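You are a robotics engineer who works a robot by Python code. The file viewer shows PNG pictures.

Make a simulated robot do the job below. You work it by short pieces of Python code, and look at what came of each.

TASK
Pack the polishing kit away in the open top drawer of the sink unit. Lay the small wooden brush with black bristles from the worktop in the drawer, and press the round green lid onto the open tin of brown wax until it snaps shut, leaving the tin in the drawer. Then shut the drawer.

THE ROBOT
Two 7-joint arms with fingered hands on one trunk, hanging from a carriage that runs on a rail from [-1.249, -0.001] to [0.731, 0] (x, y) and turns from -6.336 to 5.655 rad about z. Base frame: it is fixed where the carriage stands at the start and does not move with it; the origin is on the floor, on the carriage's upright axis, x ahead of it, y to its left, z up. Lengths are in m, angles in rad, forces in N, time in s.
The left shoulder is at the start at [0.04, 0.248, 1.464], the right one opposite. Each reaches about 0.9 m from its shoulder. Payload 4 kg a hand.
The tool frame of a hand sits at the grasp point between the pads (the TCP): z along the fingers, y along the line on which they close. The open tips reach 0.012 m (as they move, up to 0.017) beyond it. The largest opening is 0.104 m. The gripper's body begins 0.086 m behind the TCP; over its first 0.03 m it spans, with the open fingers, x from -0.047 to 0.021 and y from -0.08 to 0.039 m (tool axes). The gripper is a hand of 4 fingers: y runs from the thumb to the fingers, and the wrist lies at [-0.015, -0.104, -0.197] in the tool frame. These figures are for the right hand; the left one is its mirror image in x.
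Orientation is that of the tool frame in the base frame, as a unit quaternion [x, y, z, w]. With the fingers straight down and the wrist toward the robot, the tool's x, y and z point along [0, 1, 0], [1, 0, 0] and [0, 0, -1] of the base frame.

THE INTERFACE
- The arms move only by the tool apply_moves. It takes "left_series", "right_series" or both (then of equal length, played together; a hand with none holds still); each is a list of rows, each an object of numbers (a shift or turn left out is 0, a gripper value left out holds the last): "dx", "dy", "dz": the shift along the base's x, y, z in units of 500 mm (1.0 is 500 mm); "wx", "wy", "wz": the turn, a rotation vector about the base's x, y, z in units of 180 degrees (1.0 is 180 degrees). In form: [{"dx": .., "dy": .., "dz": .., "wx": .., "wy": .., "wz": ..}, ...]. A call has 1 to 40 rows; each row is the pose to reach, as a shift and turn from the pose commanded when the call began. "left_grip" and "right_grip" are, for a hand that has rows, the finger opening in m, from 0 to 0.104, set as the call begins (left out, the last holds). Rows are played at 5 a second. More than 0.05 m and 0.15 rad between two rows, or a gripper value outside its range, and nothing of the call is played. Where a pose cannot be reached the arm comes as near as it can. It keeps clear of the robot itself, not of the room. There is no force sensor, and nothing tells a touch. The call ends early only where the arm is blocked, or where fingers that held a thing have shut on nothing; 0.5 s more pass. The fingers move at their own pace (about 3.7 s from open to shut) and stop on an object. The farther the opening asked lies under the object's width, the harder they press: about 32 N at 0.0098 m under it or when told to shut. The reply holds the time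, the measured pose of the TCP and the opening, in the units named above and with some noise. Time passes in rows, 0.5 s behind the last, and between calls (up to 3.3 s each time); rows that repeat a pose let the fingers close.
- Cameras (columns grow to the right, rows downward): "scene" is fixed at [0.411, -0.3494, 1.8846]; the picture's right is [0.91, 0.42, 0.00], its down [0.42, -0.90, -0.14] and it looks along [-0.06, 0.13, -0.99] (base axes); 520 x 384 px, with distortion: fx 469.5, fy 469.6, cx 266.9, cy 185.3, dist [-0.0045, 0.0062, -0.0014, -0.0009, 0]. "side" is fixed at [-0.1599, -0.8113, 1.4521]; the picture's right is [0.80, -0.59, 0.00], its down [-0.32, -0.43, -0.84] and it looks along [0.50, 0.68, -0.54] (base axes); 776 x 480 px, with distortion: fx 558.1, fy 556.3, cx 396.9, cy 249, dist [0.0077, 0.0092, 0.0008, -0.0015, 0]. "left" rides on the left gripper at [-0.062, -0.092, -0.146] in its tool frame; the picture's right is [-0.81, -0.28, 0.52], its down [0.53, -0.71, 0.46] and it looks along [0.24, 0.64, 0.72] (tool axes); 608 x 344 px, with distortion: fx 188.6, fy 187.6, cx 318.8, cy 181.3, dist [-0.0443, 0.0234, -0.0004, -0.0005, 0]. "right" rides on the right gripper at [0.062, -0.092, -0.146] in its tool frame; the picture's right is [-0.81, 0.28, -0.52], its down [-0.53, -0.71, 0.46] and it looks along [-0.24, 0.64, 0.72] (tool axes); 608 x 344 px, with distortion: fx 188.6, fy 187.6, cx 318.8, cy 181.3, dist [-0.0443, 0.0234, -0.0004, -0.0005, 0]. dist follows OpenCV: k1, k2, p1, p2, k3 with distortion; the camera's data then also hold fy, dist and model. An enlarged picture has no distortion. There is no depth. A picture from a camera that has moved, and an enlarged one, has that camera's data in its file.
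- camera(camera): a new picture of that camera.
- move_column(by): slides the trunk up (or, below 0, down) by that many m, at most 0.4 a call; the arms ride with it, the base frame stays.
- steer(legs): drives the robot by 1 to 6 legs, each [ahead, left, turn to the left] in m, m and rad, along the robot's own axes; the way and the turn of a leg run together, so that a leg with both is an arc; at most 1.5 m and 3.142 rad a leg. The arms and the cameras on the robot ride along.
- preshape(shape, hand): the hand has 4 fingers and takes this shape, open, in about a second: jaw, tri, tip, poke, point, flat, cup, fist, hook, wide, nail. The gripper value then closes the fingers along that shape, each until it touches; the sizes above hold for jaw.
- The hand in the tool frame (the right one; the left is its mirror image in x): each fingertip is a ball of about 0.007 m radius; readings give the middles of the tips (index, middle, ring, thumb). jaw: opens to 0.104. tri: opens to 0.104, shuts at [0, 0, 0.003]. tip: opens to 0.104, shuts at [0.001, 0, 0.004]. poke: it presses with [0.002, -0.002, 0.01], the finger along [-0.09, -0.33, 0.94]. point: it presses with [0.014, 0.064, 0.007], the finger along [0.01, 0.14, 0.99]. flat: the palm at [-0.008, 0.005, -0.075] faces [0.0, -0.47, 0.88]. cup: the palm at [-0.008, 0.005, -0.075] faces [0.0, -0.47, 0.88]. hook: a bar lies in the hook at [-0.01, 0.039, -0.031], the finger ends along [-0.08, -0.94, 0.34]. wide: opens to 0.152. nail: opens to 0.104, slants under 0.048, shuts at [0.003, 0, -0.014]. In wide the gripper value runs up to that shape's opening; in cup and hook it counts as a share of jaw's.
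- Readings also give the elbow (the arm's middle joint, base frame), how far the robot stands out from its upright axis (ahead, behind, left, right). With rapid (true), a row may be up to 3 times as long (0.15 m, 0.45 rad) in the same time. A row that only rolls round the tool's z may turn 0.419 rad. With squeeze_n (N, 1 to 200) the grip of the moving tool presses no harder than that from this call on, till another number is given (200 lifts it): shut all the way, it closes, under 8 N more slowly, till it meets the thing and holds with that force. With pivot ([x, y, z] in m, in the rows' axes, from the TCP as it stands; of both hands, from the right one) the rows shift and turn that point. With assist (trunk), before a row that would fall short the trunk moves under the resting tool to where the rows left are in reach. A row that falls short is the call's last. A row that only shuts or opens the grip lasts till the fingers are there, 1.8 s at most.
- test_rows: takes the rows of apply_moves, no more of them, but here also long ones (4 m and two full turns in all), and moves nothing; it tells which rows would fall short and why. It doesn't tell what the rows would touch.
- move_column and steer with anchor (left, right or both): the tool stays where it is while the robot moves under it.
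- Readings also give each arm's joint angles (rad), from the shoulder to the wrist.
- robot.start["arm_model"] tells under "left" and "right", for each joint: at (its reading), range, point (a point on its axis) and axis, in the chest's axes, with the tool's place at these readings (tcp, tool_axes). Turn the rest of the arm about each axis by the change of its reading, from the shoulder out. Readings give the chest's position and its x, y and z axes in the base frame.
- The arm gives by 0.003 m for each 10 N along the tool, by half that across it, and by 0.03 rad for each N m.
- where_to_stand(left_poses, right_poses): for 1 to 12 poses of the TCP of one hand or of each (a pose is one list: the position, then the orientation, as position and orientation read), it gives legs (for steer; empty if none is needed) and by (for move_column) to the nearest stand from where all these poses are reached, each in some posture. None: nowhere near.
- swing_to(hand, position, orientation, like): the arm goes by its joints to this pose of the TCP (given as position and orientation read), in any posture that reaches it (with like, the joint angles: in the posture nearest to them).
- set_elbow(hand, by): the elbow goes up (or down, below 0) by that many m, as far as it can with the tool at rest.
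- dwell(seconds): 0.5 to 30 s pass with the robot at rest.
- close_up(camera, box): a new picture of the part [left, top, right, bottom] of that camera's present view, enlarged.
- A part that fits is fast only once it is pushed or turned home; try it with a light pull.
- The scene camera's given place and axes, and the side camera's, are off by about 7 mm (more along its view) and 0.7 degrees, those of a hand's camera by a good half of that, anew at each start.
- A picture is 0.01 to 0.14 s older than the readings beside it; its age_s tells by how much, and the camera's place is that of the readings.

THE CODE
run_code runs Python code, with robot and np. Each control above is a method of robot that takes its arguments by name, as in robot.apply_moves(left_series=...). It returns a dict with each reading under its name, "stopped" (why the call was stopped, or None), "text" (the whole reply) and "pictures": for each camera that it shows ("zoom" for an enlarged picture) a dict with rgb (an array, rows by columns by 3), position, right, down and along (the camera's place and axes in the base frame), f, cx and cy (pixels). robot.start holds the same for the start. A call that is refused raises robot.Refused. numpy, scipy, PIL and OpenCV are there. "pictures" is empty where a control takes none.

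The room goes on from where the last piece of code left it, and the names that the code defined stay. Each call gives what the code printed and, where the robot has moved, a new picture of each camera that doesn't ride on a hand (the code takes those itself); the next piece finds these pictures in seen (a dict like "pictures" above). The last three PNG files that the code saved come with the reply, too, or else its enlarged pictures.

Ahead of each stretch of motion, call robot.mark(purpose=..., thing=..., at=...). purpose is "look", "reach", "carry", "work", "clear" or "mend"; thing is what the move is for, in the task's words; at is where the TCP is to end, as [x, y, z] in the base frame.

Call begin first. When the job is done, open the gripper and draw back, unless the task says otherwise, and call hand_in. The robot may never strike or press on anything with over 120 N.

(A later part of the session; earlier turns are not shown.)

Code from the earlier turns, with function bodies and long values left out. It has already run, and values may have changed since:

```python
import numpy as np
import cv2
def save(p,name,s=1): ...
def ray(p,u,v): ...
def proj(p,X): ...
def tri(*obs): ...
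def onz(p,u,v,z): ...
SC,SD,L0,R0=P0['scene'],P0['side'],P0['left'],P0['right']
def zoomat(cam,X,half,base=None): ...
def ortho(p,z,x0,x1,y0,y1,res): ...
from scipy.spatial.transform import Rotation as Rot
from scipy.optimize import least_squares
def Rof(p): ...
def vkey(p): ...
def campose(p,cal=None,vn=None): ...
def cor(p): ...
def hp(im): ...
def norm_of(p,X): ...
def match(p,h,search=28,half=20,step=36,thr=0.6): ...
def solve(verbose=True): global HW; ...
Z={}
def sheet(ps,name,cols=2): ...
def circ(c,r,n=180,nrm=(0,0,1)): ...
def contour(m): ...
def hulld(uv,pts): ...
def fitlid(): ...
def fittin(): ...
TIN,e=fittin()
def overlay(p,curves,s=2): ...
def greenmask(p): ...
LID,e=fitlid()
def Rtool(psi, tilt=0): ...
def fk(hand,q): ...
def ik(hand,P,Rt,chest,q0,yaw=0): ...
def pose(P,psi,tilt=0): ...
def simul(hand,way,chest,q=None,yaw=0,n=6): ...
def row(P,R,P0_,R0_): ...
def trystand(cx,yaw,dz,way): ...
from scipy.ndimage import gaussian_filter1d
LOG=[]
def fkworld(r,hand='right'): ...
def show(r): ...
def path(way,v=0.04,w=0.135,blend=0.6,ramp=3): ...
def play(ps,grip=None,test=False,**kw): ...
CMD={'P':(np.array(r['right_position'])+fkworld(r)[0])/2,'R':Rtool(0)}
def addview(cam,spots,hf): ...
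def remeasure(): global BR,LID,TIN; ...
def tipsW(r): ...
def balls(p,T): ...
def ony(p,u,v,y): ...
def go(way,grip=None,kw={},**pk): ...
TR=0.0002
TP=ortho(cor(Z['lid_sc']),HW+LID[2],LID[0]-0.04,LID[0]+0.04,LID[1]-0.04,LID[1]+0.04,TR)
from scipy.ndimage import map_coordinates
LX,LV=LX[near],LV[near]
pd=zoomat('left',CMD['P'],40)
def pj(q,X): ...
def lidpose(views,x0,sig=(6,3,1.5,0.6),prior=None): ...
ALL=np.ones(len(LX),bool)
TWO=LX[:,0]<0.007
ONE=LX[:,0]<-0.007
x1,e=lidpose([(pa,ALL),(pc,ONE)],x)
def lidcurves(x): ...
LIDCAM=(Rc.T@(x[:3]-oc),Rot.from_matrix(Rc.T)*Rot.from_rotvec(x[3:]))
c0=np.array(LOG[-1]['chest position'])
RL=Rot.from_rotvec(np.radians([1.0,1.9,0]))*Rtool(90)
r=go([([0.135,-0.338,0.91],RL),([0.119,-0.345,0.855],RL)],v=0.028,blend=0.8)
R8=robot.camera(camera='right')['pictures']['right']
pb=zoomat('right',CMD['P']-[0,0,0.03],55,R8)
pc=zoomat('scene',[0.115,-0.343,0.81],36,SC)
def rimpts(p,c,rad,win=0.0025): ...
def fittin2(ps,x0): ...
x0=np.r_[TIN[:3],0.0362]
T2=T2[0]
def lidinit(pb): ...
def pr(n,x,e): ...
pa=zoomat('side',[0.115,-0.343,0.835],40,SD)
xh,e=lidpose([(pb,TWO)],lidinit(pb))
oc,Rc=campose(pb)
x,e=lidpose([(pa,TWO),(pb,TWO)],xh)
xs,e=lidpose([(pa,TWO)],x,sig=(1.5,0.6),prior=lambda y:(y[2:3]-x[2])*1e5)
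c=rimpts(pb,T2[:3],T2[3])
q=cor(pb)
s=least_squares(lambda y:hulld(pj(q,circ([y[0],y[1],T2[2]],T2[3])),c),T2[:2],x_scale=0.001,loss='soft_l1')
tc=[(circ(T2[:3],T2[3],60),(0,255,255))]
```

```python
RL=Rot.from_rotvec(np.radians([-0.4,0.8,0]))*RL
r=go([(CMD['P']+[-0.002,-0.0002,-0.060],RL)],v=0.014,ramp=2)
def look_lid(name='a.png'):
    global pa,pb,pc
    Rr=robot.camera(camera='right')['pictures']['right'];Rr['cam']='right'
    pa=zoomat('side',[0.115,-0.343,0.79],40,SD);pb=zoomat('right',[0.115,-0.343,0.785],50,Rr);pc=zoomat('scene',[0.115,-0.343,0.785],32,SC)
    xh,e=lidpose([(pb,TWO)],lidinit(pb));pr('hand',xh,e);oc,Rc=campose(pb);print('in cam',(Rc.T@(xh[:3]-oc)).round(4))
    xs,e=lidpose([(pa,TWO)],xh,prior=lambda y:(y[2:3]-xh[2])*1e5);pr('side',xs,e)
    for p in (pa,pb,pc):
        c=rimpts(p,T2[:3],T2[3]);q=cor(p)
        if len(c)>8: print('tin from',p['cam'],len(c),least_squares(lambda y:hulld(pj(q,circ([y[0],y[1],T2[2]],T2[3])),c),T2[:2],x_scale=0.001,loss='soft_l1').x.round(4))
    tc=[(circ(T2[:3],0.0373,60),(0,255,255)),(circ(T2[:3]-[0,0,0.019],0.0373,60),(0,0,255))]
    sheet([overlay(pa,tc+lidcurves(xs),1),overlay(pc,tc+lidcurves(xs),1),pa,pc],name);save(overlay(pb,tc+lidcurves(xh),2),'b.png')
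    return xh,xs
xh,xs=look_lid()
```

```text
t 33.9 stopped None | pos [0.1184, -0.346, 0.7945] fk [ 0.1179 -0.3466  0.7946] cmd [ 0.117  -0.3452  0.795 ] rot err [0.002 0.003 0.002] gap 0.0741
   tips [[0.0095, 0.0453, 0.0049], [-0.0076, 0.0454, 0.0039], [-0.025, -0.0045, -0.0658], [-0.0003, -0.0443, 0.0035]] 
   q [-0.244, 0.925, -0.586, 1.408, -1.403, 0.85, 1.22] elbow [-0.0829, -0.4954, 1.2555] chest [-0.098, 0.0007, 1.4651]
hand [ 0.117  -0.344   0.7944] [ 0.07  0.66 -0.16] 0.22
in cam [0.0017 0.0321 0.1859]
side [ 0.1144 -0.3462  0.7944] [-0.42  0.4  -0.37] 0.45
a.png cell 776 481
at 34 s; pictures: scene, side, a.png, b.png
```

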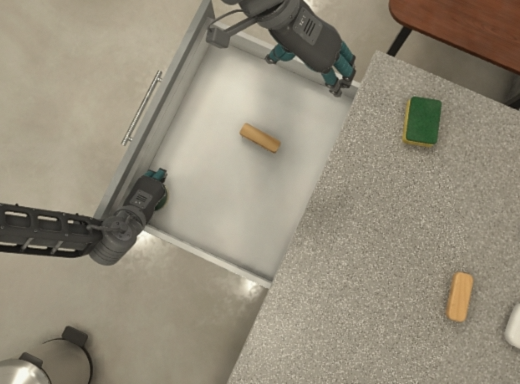

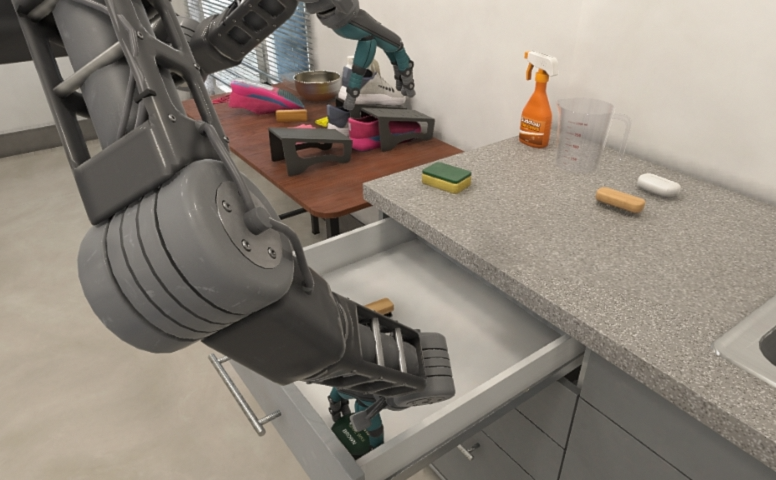

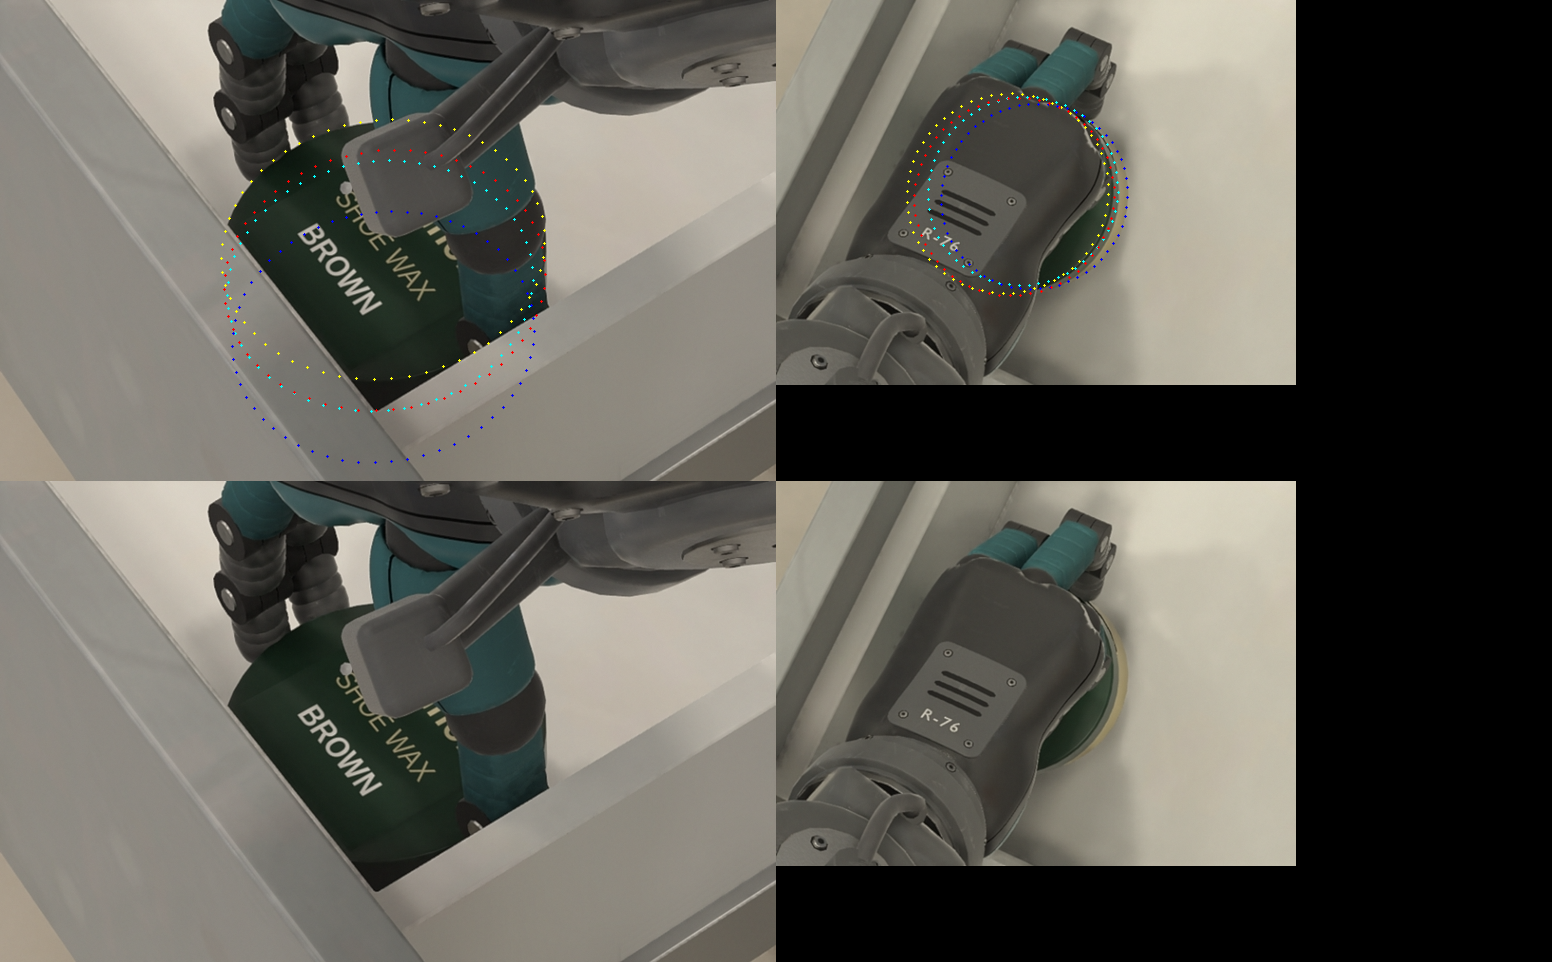

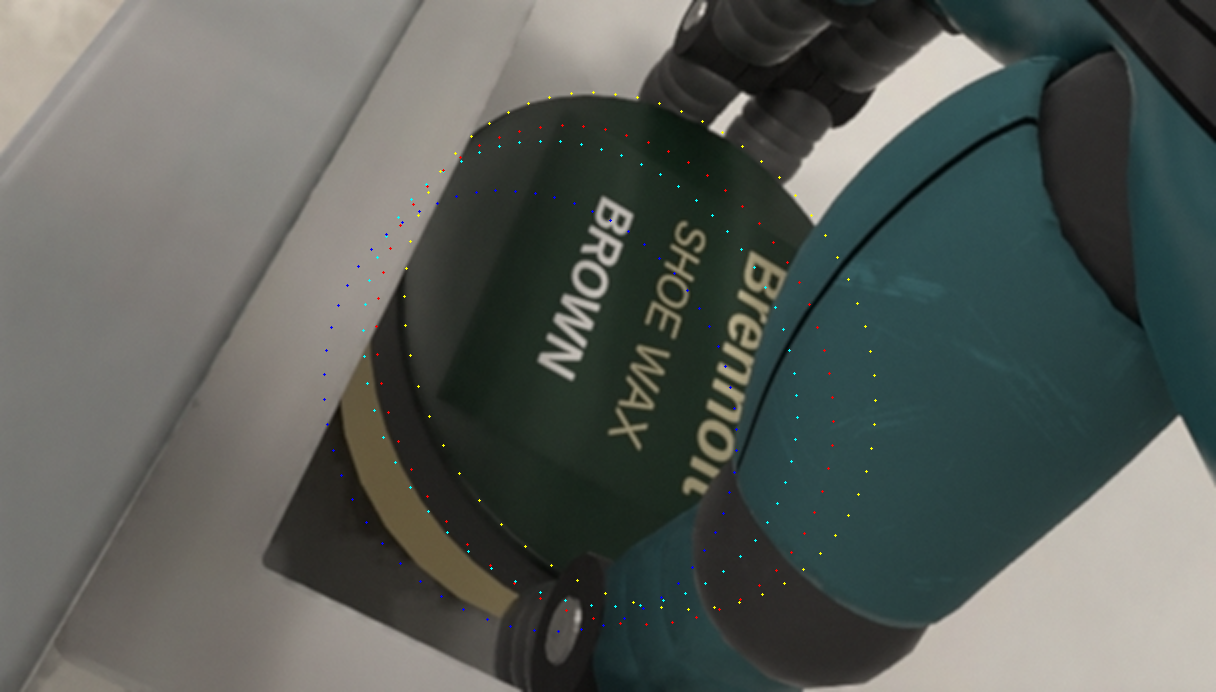

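```python
def edgepts(p,c,rad,a0,a1,sign,win=0.003,n=30):
    q=cor(p);a=cv2.GaussianBlur(p['rgb'][...,0],(0,0),0.7).astype(float);out=[]
    for th in np.radians(np.linspace(a0,a1,n)):
        rr=np.linspace(rad-win,rad+win,61);uv=pj(q,np.array(c)+np.outer(rr,[np.cos(th),np.sin(th),0]))
        g=sign*np.gradient(gaussian_filter1d(map_coordinates(a,[uv[:,1],uv[:,0]],order=1),2));i=g.argmax()
        if 2<i<58: out.append(uv[i])
    return np.array(out)
def fitxy(p,c,z,rad): 
    q=cor(p);s=least_squares(lambda y:hulld(pj(q,circ([y[0],y[1],z],rad)),c),T2[:2],x_scale=0.001,loss='soft_l1');return s.x.round(4),s.fun.std().round(2),len(c)
c1=edgepts(pc,[0.115,-0.345,0.7815],0.039,-70,50,1,win=0.002)
for z in (0.780,0.7815,0.783): print('lid bottom, scene',z,fitxy(pc,c1,z,0.0392))
c2=edgepts(pb,[0.1165,-0.3425,0.7583],0.0373,205,255,-1);print('tin bottom, hand',fitxy(pb,c2,0.7583,0.0373))
c3=edgepts(Z['tin_r1'],[*T2[:2],0.7583],0.0373,-60,60,-1)
for z in (0.757,0.758,0.759): print('tin bottom r1',z,fitxy(Z['tin_r1'],c3,z,0.0373))
print('corner of wall top: hand',onz(cor(pb),131.5,282,0.8325),'scene',onz(cor(Z['tin_sc']),84,267,0.8325))
im=cv2.resize(pc['rgb'],None,fx=3,fy=3,interpolation=cv2.INTER_CUBIC)
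for u,v in c1: cv2.circle(im,(int(u*3+1),int(v*3+1)),1,(255,0,0),-1)
save(im[250:950,650:1200],'a.png')
```

```text
lid bottom, scene 0.78 (array([ 0.1135, -0.3454]), np.float64(2.63), 30)
lid bottom, scene 0.7815 (array([ 0.1139, -0.3453]), np.float64(2.64), 30)
lid bottom, scene 0.783 (array([ 0.1142, -0.3453]), np.float64(2.65), 30)
tin bottom, hand (array([ 0.1171, -0.3417]), np.float64(2.17), 30)
tin bottom r1 0.757 (array([ 0.1126, -0.3424]), np.float64(0.21), 30)
tin bottom r1 0.758 (array([ 0.1139, -0.3426]), np.float64(0.22), 30)
tin bottom r1 0.759 (array([ 0.1153, -0.3429]), np.float64(0.24), 30)
corner of wall top: hand [ 0.0755 -0.4089  0.8325] scene [ 0.0739 -0.4103  0.8325]
at 34 s; pictures: a.png
```

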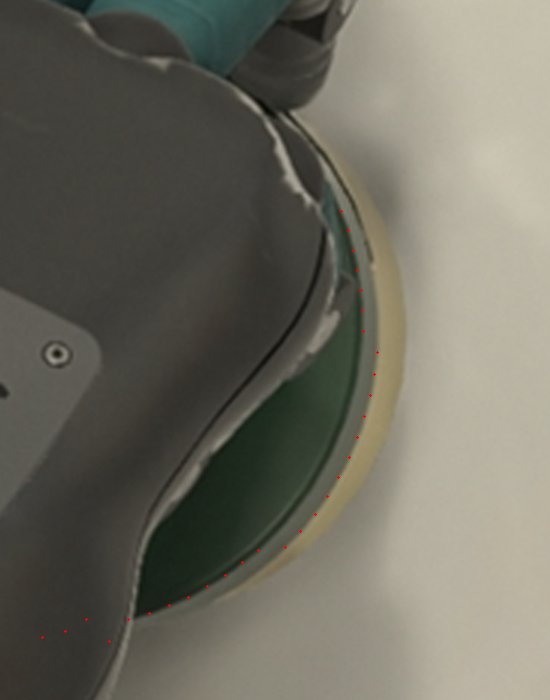

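```python
RL=Rot.from_rotvec(np.radians([0,-0.3,0]))*RL
P=CMD['P'].copy()
r=play([(P+[0,0.0015,-0.001],RL),(P+[0,0.0022,-0.0025],RL),(P+[0,0.0022,-0.004],RL)])
xh,xs=look_lid()
def offs(zb):
    c1=edgepts(pc,[0.115,-0.343,zb],0.0395,-45,15,1,win=0.002);print('lid bottom, scene',fitxy(pc,c1,zb,0.0392))
    c2=edgepts(pb,[0.1165,-0.3425,0.7585],0.0373,208,245,-1);print('tin bottom, hand',fitxy(pb,c2,0.7585,0.0373))
offs(0.7775)
```

```text
t 34.6 stopped None | pos [0.1185, -0.344, 0.7914] fk [ 0.1175 -0.3424  0.7913] cmd [ 0.117 -0.343  0.791] rot err [0.004 0.    0.002] gap 0.0749
   tips [[0.0076, 0.0461, 0.0037], [-0.0076, 0.0454, 0.0039], [-0.025, -0.0045, -0.0658], [-0.0003, -0.0443, 0.0035]] 
   q [-0.243, 0.913, -0.588, 1.4, -1.401, 0.845, 1.206] elbow [-0.0839, -0.4922, 1.252] chest [-0.098, 0.0007, 1.4651]
hand [ 0.1165 -0.3404  0.79  ] [ 0.18 -0.82 -0.38] 0.22
in cam [0.0015 0.0321 0.1859]
side [ 0.1157 -0.3422  0.79  ] [-0.17 -1.05 -0.59] 0.52
a.png cell 776 481
lid bottom, scene (array([ 0.1156, -0.3424]), np.float64(1.18), 30)
tin bottom, hand (array([ 0.1154, -0.3416]), np.float64(1.51), 30)
at 35 s; pictures: scene, side, a.png, b.png
```

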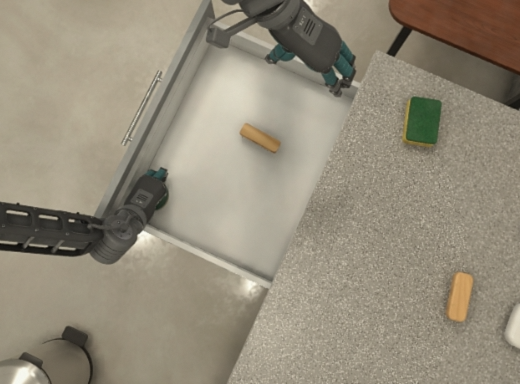

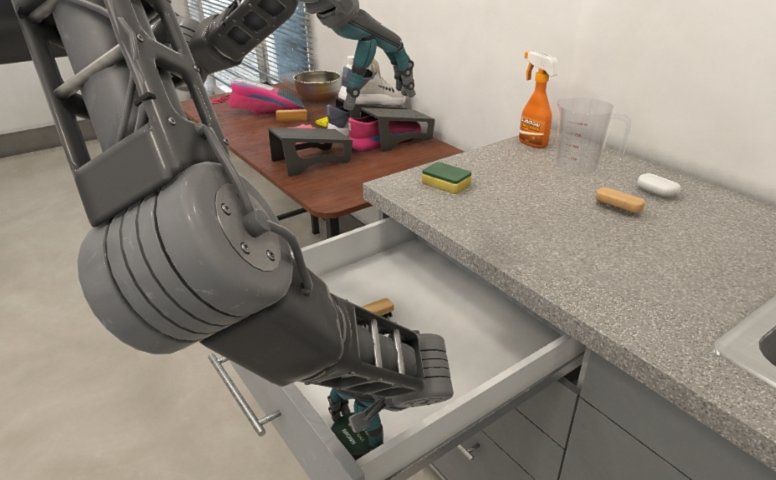

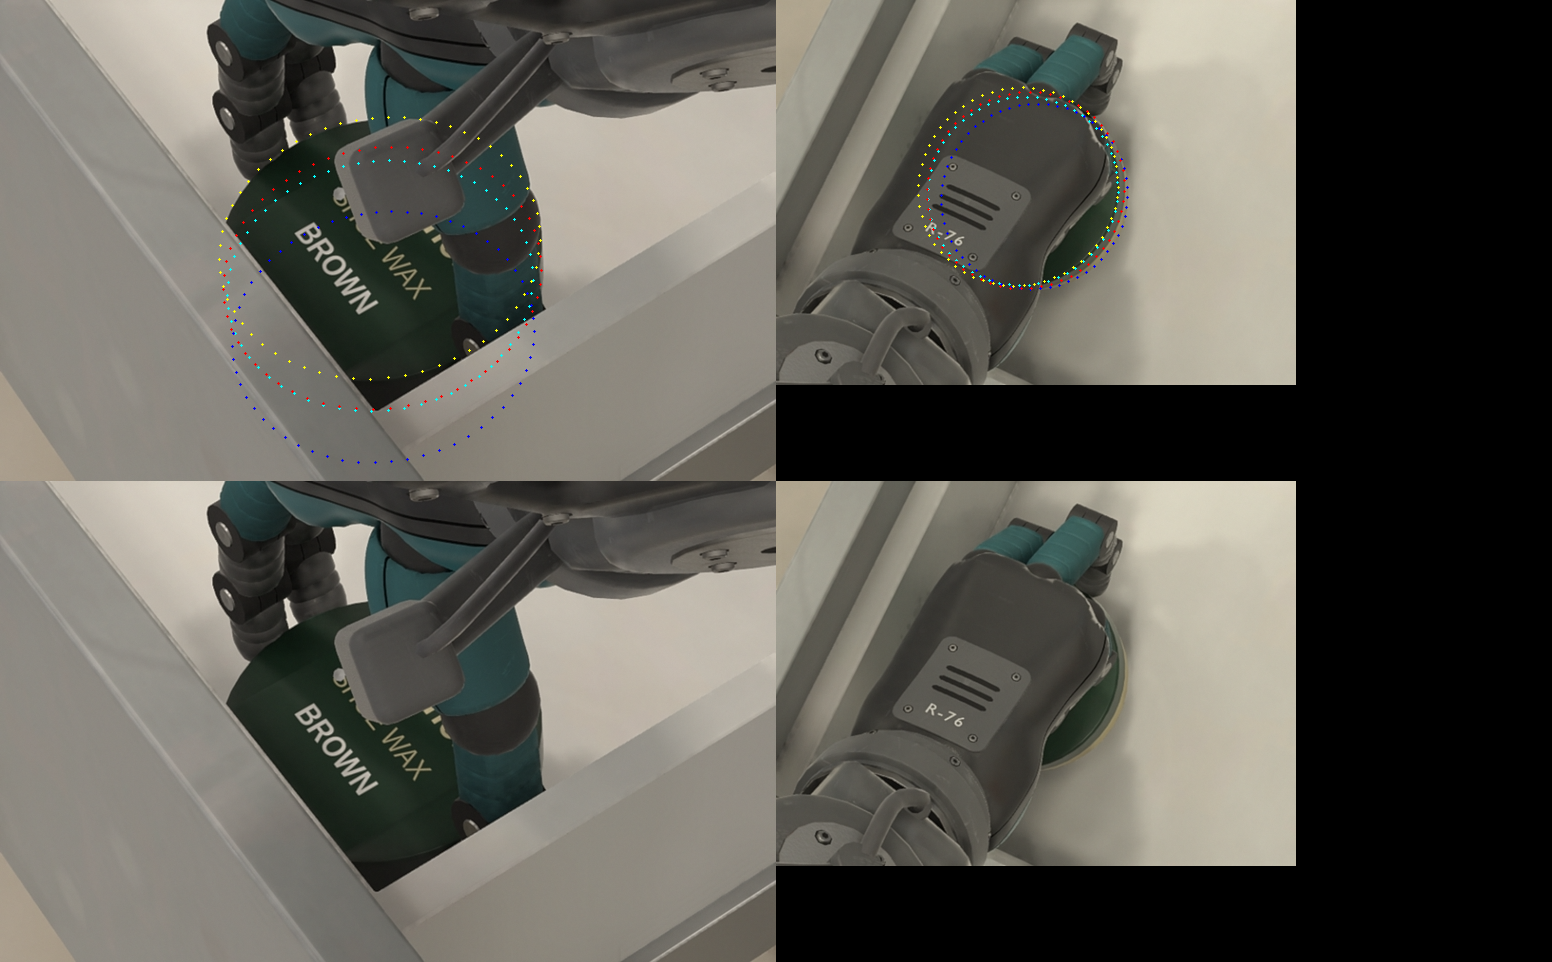

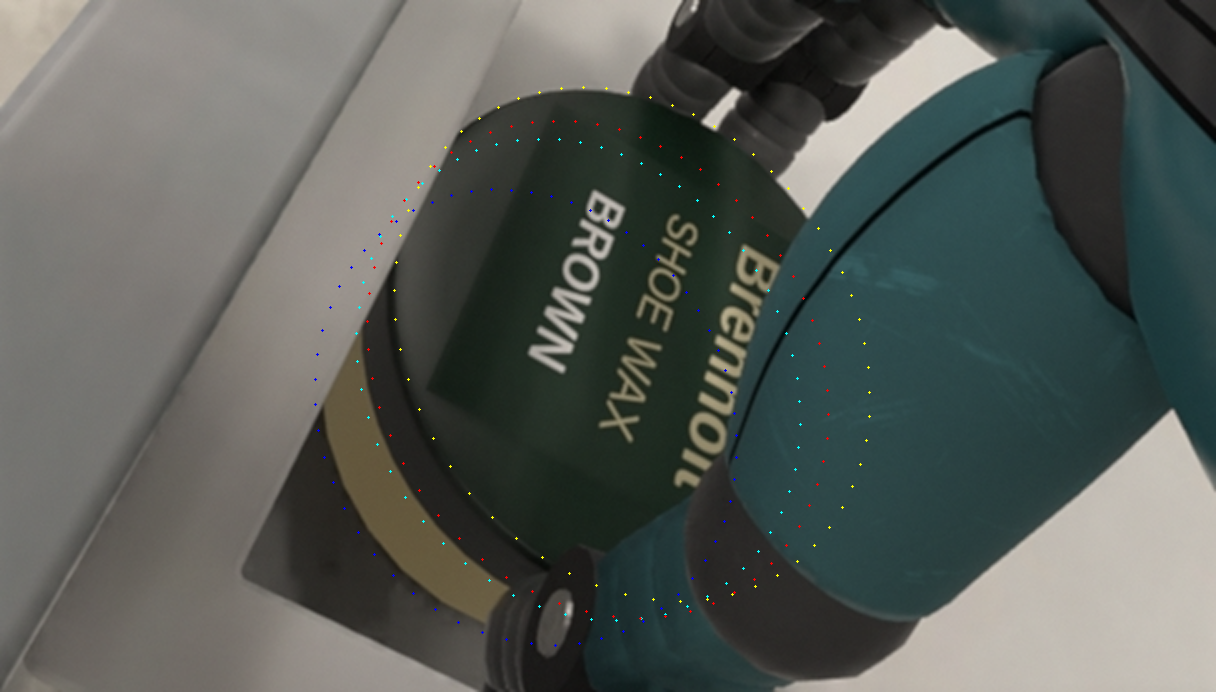

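```python
robot.mark(purpose='work',thing='round green lid',at=[0.1164,-0.3434,0.781])
RL=Rot.from_rotvec(np.radians([0,0.3,0]))*RL
P=CMD['P'].copy()+[-0.0006,-0.0004,0]
r=play([(P-[0,0,d],RL) for d in (0.002,0.004,0.006,0.008,0.010)])
xh,xs=look_lid();offs(xh[2]-0.012)
```

```text
t 35.9 stopped None | pos [0.1183, -0.3442, 0.7819] fk [ 0.1187 -0.3438  0.7817] cmd [ 0.1164 -0.3434  0.781 ] rot err [0.002 0.003 0.004] gap 0.0749
   tips [[0.0076, 0.0461, 0.0037], [-0.0081, 0.0453, 0.0028], [-0.025, -0.0045, -0.0658], [-0.0003, -0.0443, 0.0035]] 
   q [-0.218, 0.885, -0.599, 1.351, -1.405, 0.857, 1.187] elbow [-0.0823, -0.4877, 1.2418] chest [-0.098, 0.0006, 1.4652]
hand [ 0.1178 -0.3413  0.7808] [ 0.38  0.35 -0.37] 0.2
in cam [0.0015 0.0319 0.1861]
side [ 0.1148 -0.3436  0.7808] [-0.31  0.42 -0.55] 0.54
a.png cell 776 481
lid bottom, scene (array([ 0.1153, -0.3408]), np.float64(1.35), 30)
tin bottom, hand (array([ 0.1171, -0.3413]), np.float64(2.4), 30)
at 36 s; pictures: scene, side, a.png, b.png
```

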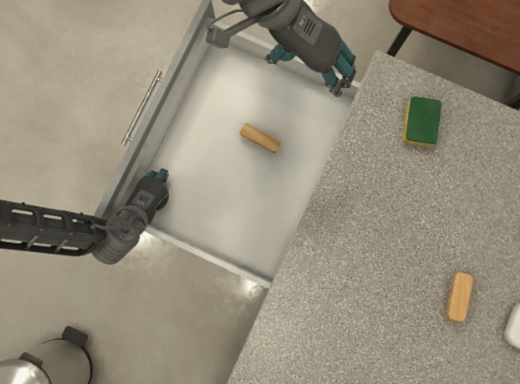

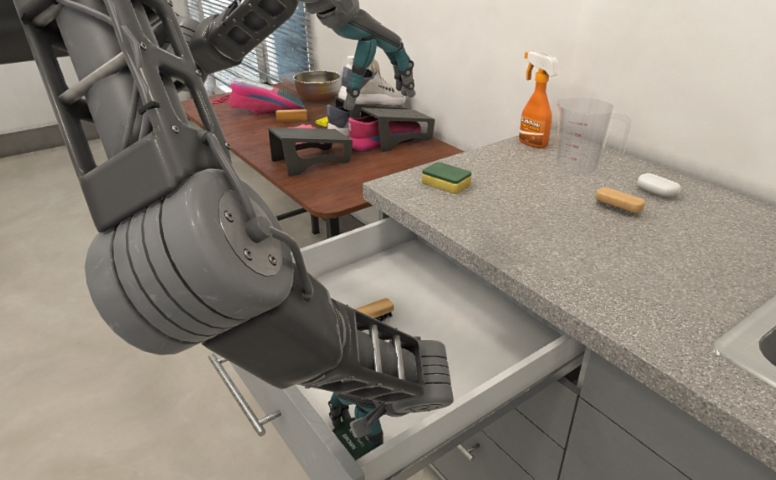

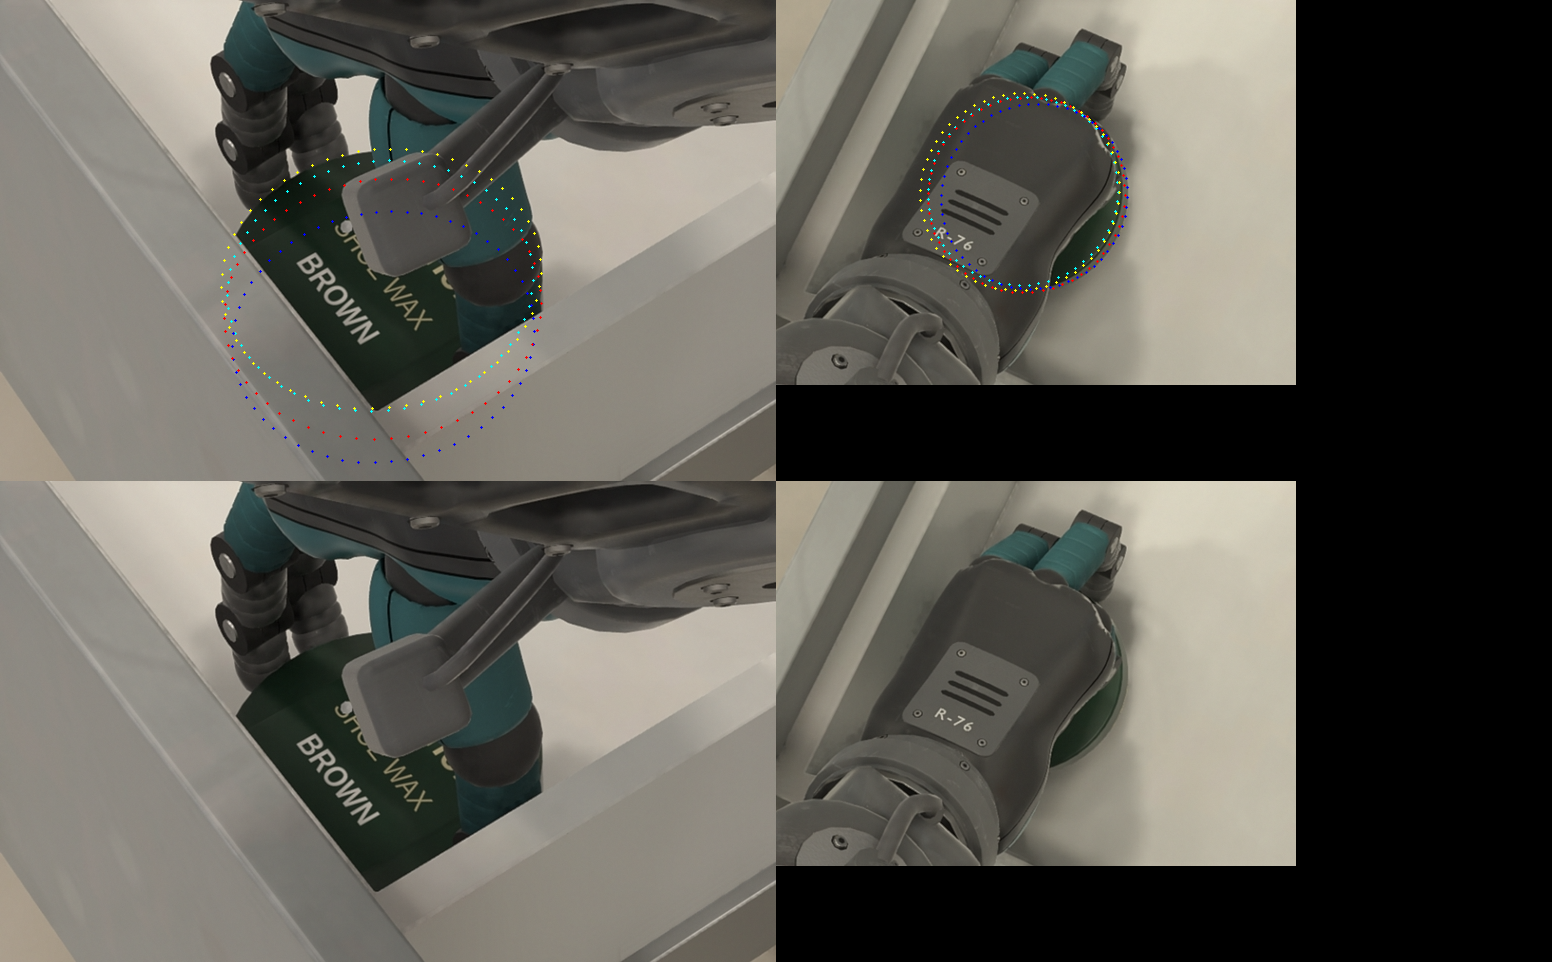

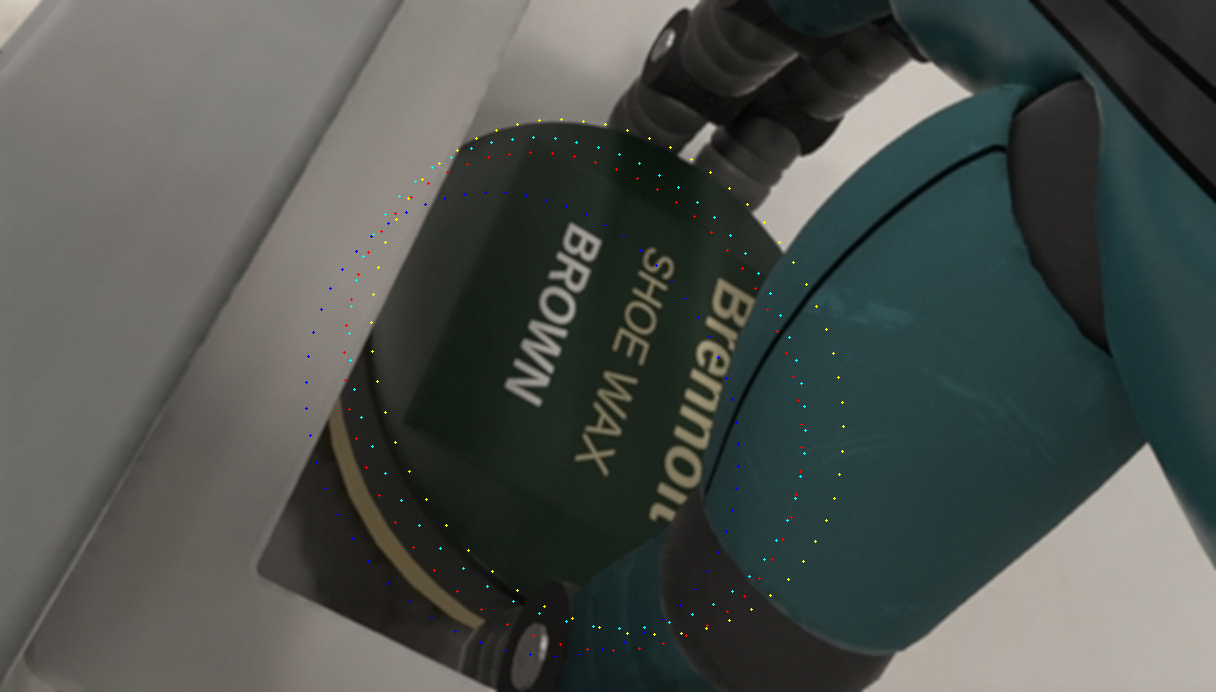

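```python
def band():
    xh,e=lidpose([(pb,TWO)],lidinit(pb));q=cor(pb);a=cv2.GaussianBlur(pb['rgb'],(0,0),0.6).astype(float);a=a[...,0]-a[...,2];w=[]
    for th in np.radians([215,225,235,245]):
        zz=np.linspace(-0.035,0.0,351);uv=pj(q,xh[:3]+0.0373*np.array([np.cos(th),np.sin(th),0])+np.outer(zz,[0,0,1]))
        v=map_coordinates(a,[uv[:,1],uv[:,0]],order=1);m=v>(v.max()+np.percentile(v,20))/2;w.append((round(zz[m].min()*1000,1),round(zz[m].max()*1000,1)))
    print('gold band under lid top (mm)',np.array(w).tolist())
    xs,e=lidpose([(pa,ONE)],np.r_[T2[:2],xh[2],xh[3:]],prior=lambda y:np.r_[(y[1:2]-T2[1])*1e5,y[3:5]*300]);pr('side, y fixed',xs,e)
band()
robot.mark(purpose='work',thing='round green lid',at=[0.1164,-0.3434,0.775])
P=CMD['P'].copy()
r=play([(P-[0,0,d],RL) for d in (0.001,0.002,0.004,0.006,0.008,0.010,0.012,0.013)],grip=0.0,squeeze_n=30)
xh,xs=look_lid();band()
```

```text
gold band under lid top (mm) [[-23.9, -17.8], [-23.2, -17.3], [-23.1, -17.0], [-23.0, -17.1]]
side, y fixed [ 0.1152 -0.3429  0.7799] [-0.13  0.04 -0.52] 0.1
t 37.6 stopped None | pos [0.1205, -0.3446, 0.7761] fk [ 0.1219 -0.3455  0.775 ] cmd [ 0.1164 -0.3434  0.768 ] rot err [0.01  0.005 0.004] gap 0.0667
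   tips [[0.0087, 0.0448, 0.0041], [-0.0085, 0.0434, 0.0026], [-0.025, -0.0041, -0.0656], [0.0004, -0.0421, 0.0035]] 
   q [-0.202, 0.864, -0.602, 1.316, -1.4, 0.871, 1.164] elbow [-0.0788, -0.4838, 1.2428] chest [-0.0962, -0.0014, 1.4639]
hand [ 0.1187 -0.3374  0.7761] [ 1.84  0.43 -0.84] 0.29
in cam [0.0018 0.0295 0.1864]
side [ 0.116  -0.3408  0.7761] [ 0.23  0.32 -1.25] 0.56
a.png cell 776 481
gold band under lid top (mm) [[-24.3, -19.4], [-23.9, -18.7], [-23.9, -18.4], [-24.0, -18.6]]
side, y fixed [ 0.1149 -0.3429  0.7791] [-0.1   0.04 -1.37] 0.11
at 38 s; pictures: scene, side, a.png, b.png
```

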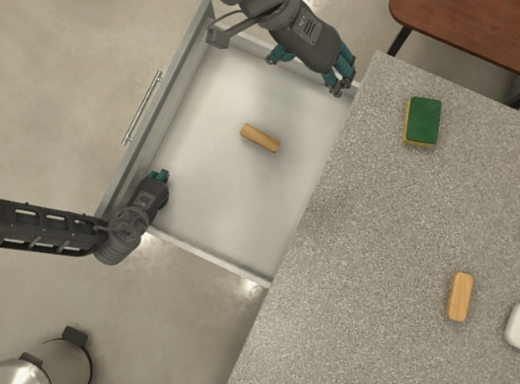

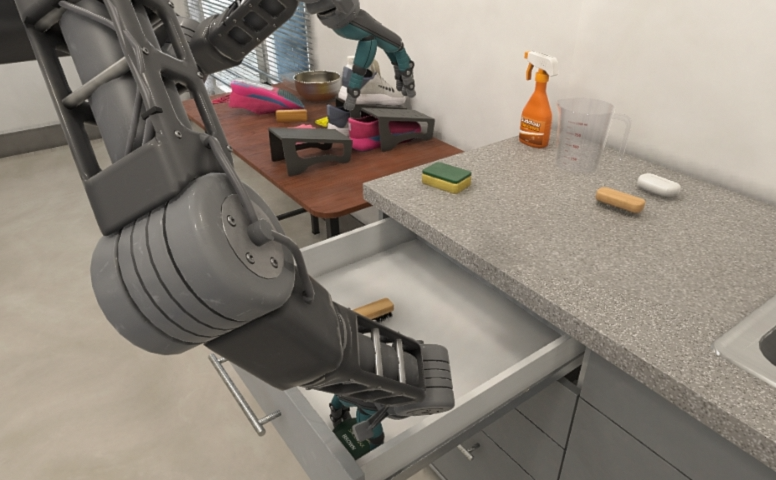

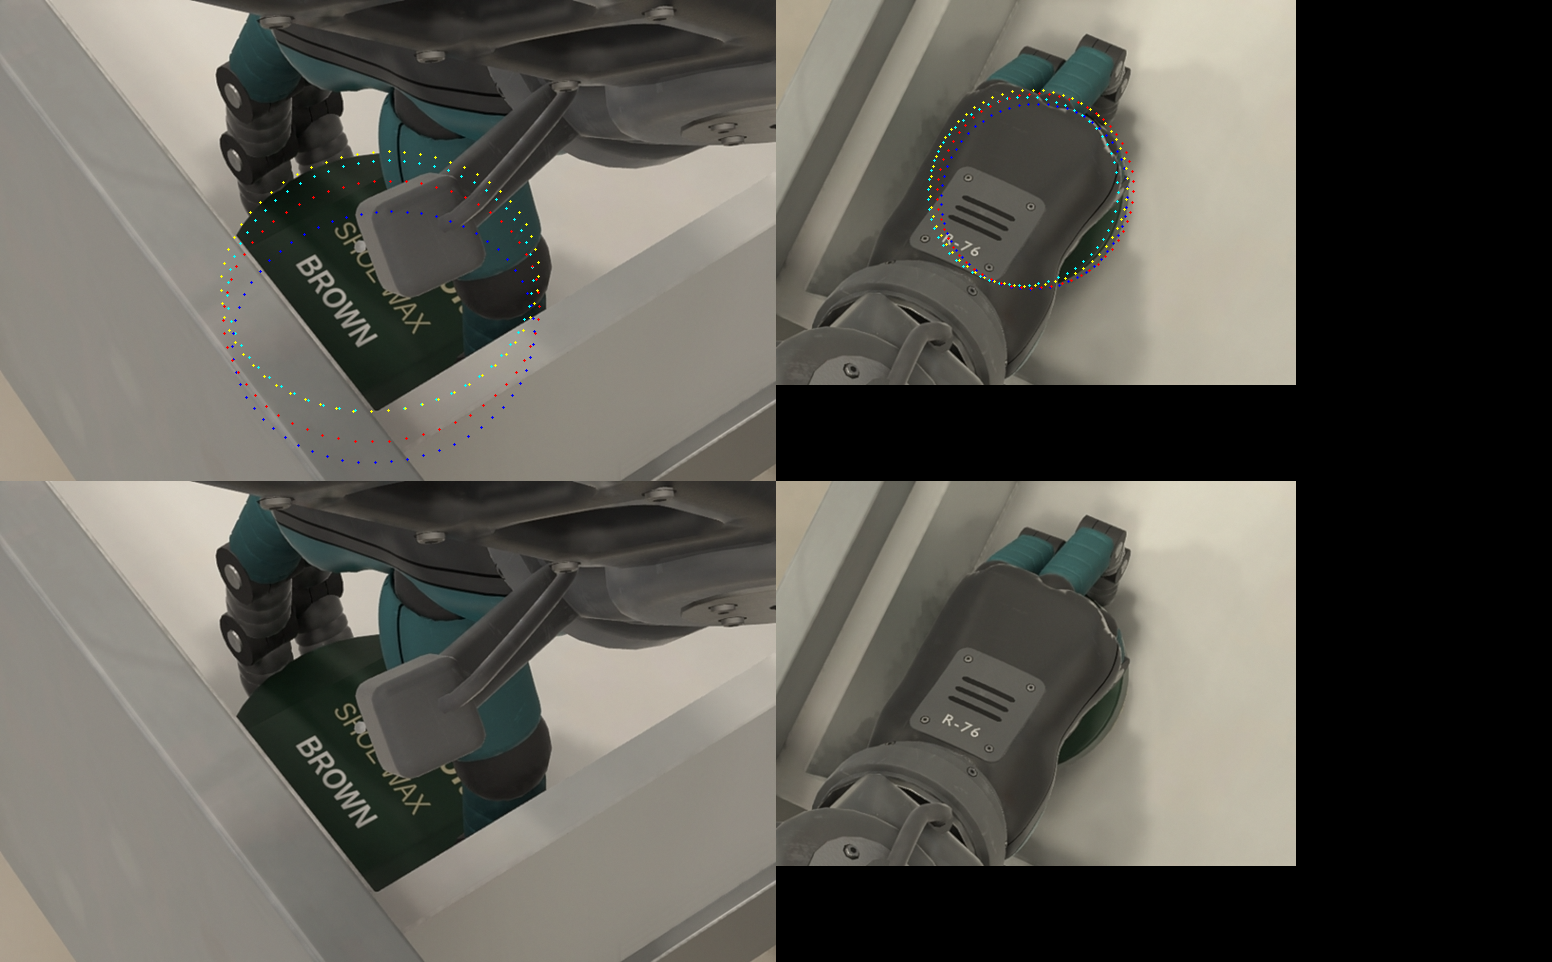

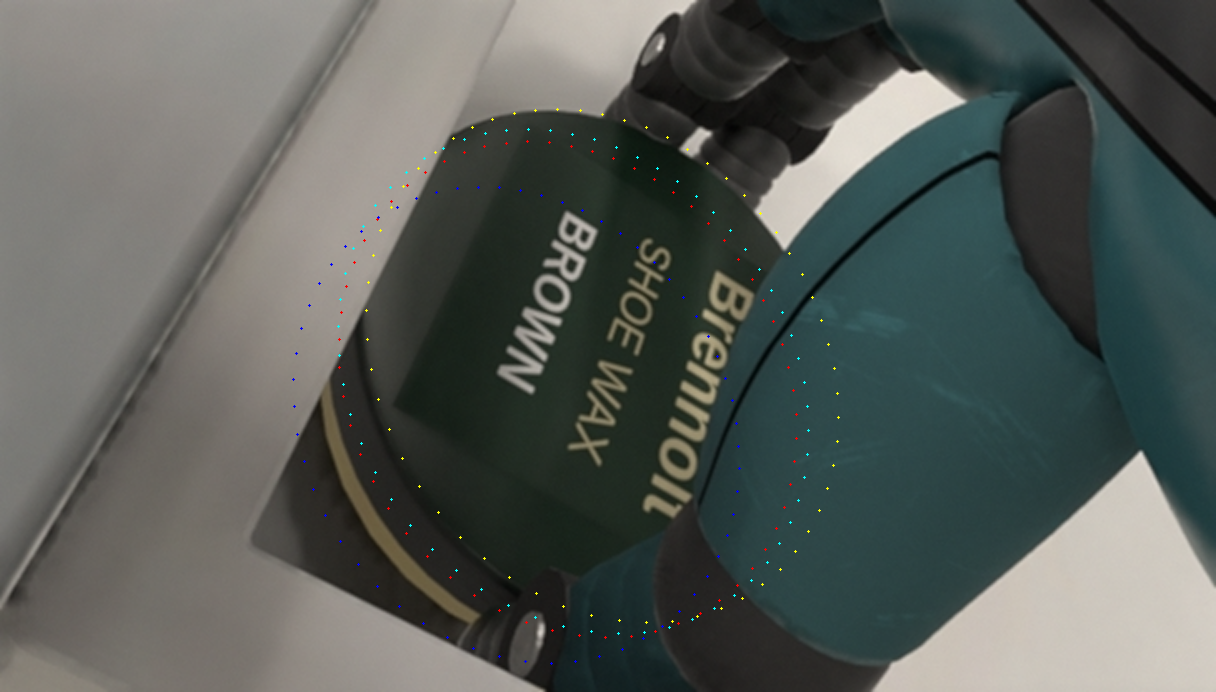

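```python
P=CMD['P'].copy()
r=play([(P-[0,0,d],RL) for d in (0.002,0.004,0.006,0.007)])
xh,xs=look_lid();band()
```

```text
t 38.5 stopped None | pos [0.1216, -0.3452, 0.7715] fk [ 0.1239 -0.3452  0.7704] cmd [ 0.1164 -0.3434  0.761 ] rot err [0.004 0.001 0.004] gap 0.0632
   tips [[0.0087, 0.0448, 0.0041], [-0.0082, 0.0416, 0.0031], [-0.025, -0.0041, -0.0656], [0.0002, -0.04, 0.0036]] 
   q [-0.192, 0.85, -0.607, 1.297, -1.407, 0.867, 1.157] elbow [-0.0794, -0.48, 1.2366] chest [-0.096, -0.0016, 1.464]
hand [ 0.1193 -0.3336  0.7731] [-0.1   0.63 -4.32] 0.62
in cam [0.0032 0.0242 0.1888]
side [ 0.117  -0.3367  0.7731] [-4.13  0.66 -4.91] 0.62
a.png cell 776 481
gold band under lid top (mm) [[-30.3, -23.2], [-29.8, -22.1], [-29.2, -21.5], [-29.3, -21.4]]
side, y fixed [ 0.1135 -0.3429  0.782 ] [-3.66  0.19 -4.81] 0.57
at 39 s; pictures: scene, side, a.png, b.png
```

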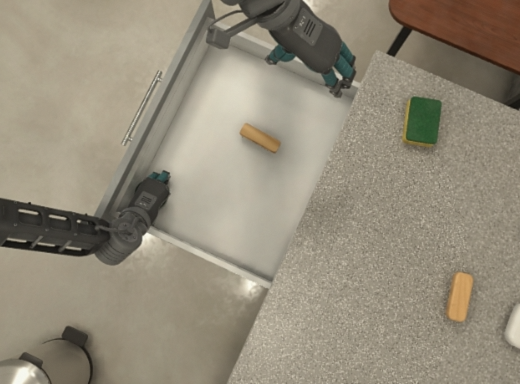

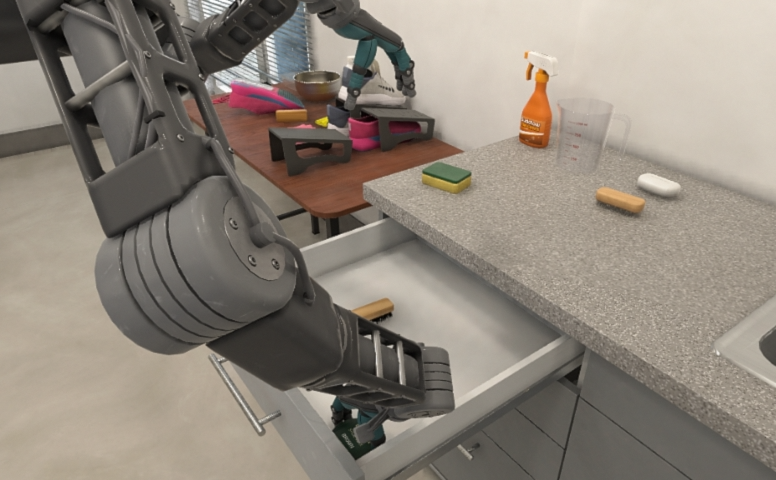

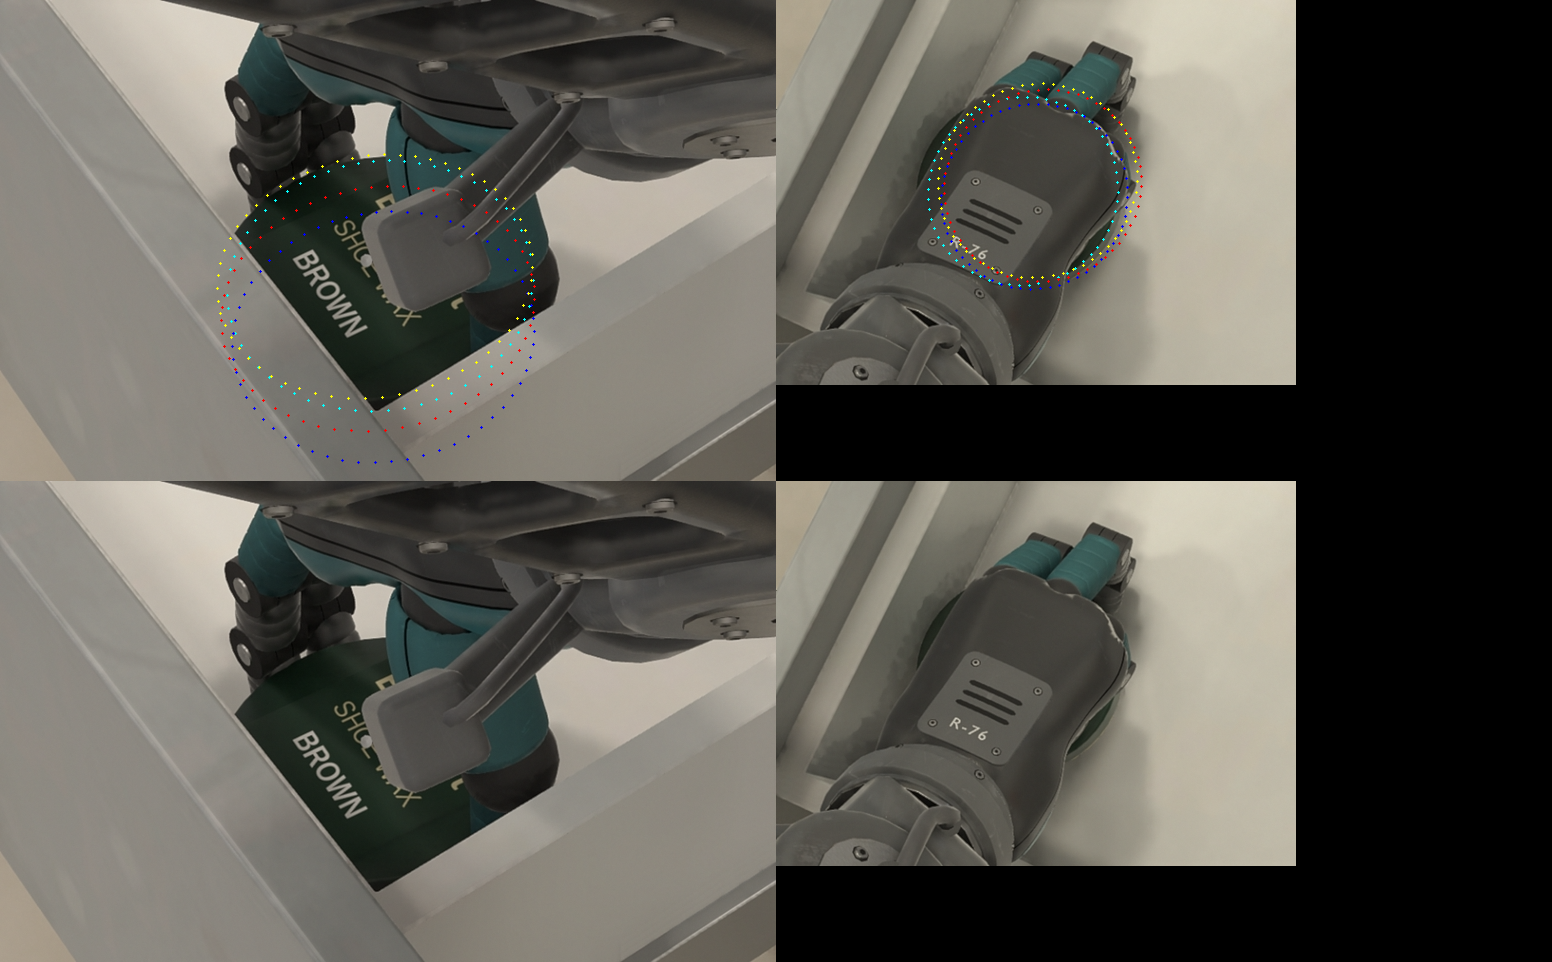

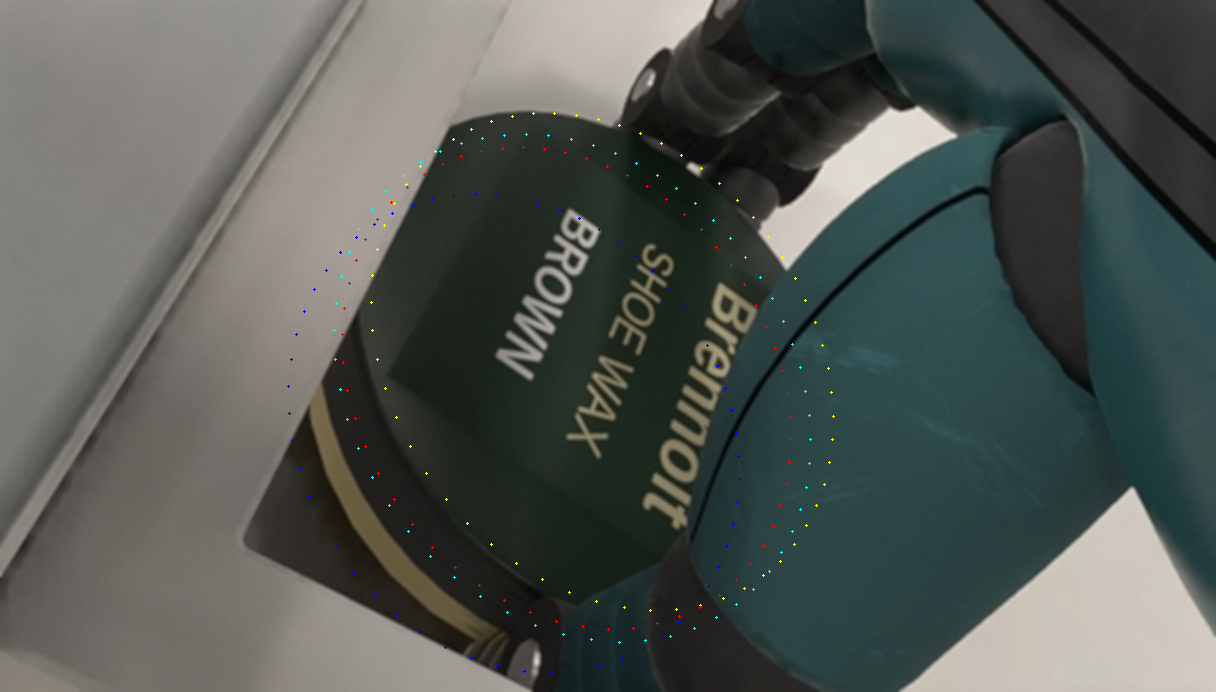

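```python
x,e=lidpose([(pb,TWO)],xh+[0,-0.006,0.008,-0.1,0,0]);pr('now',x,e)
robot.mark(purpose='work',thing='round green lid',at=[0.116,-0.343,0.798])
P=np.array([0.1164,-0.3434,0])
r=play([(P+[0,0,z],RL) for z in (0.766,0.771,0.774,0.775)],grip=0.084)
xh,xs=look_lid();band()
```

```text
now [ 0.1167 -0.3394  0.781 ] [-3.84  0.78 -4.88] 0.27
t 39.8 stopped None | pos [0.1196, -0.3433, 0.7744] fk [ 0.12   -0.3427  0.7744] cmd [ 0.1164 -0.3434  0.775 ] rot err [-0.     0.003  0.002] gap 0.0858
   tips [[0.0093, 0.0492, 0.004], [-0.0085, 0.05, 0.0036], [-0.0246, -0.0066, -0.0561], [-0.0002, -0.0512, 0.0034]] 
   q [-0.206, 0.867, -0.607, 1.325, -1.407, 0.855, 1.176] elbow [-0.0777, -0.483, 1.2386] chest [-0.097, -0.0, 1.4643]
hand [ 0.1156 -0.3382  0.7762] [ 2.7   0.29 -3.1 ] 0.34
in cam [0.0023 0.0289 0.1859]
side [ 0.1137 -0.3406  0.7762] [ 0.17  0.49 -3.48] 0.69
a.png cell 776 481
gold band under lid top (mm) [[-35.0, -13.6], [-24.9, -19.6], [-24.7, -19.4], [-24.7, -19.6]]
side, y fixed [ 0.1125 -0.3429  0.7795] [-0.07  0.03 -3.64] 0.1
at 40 s; pictures: scene, side, a.png, b.png
```

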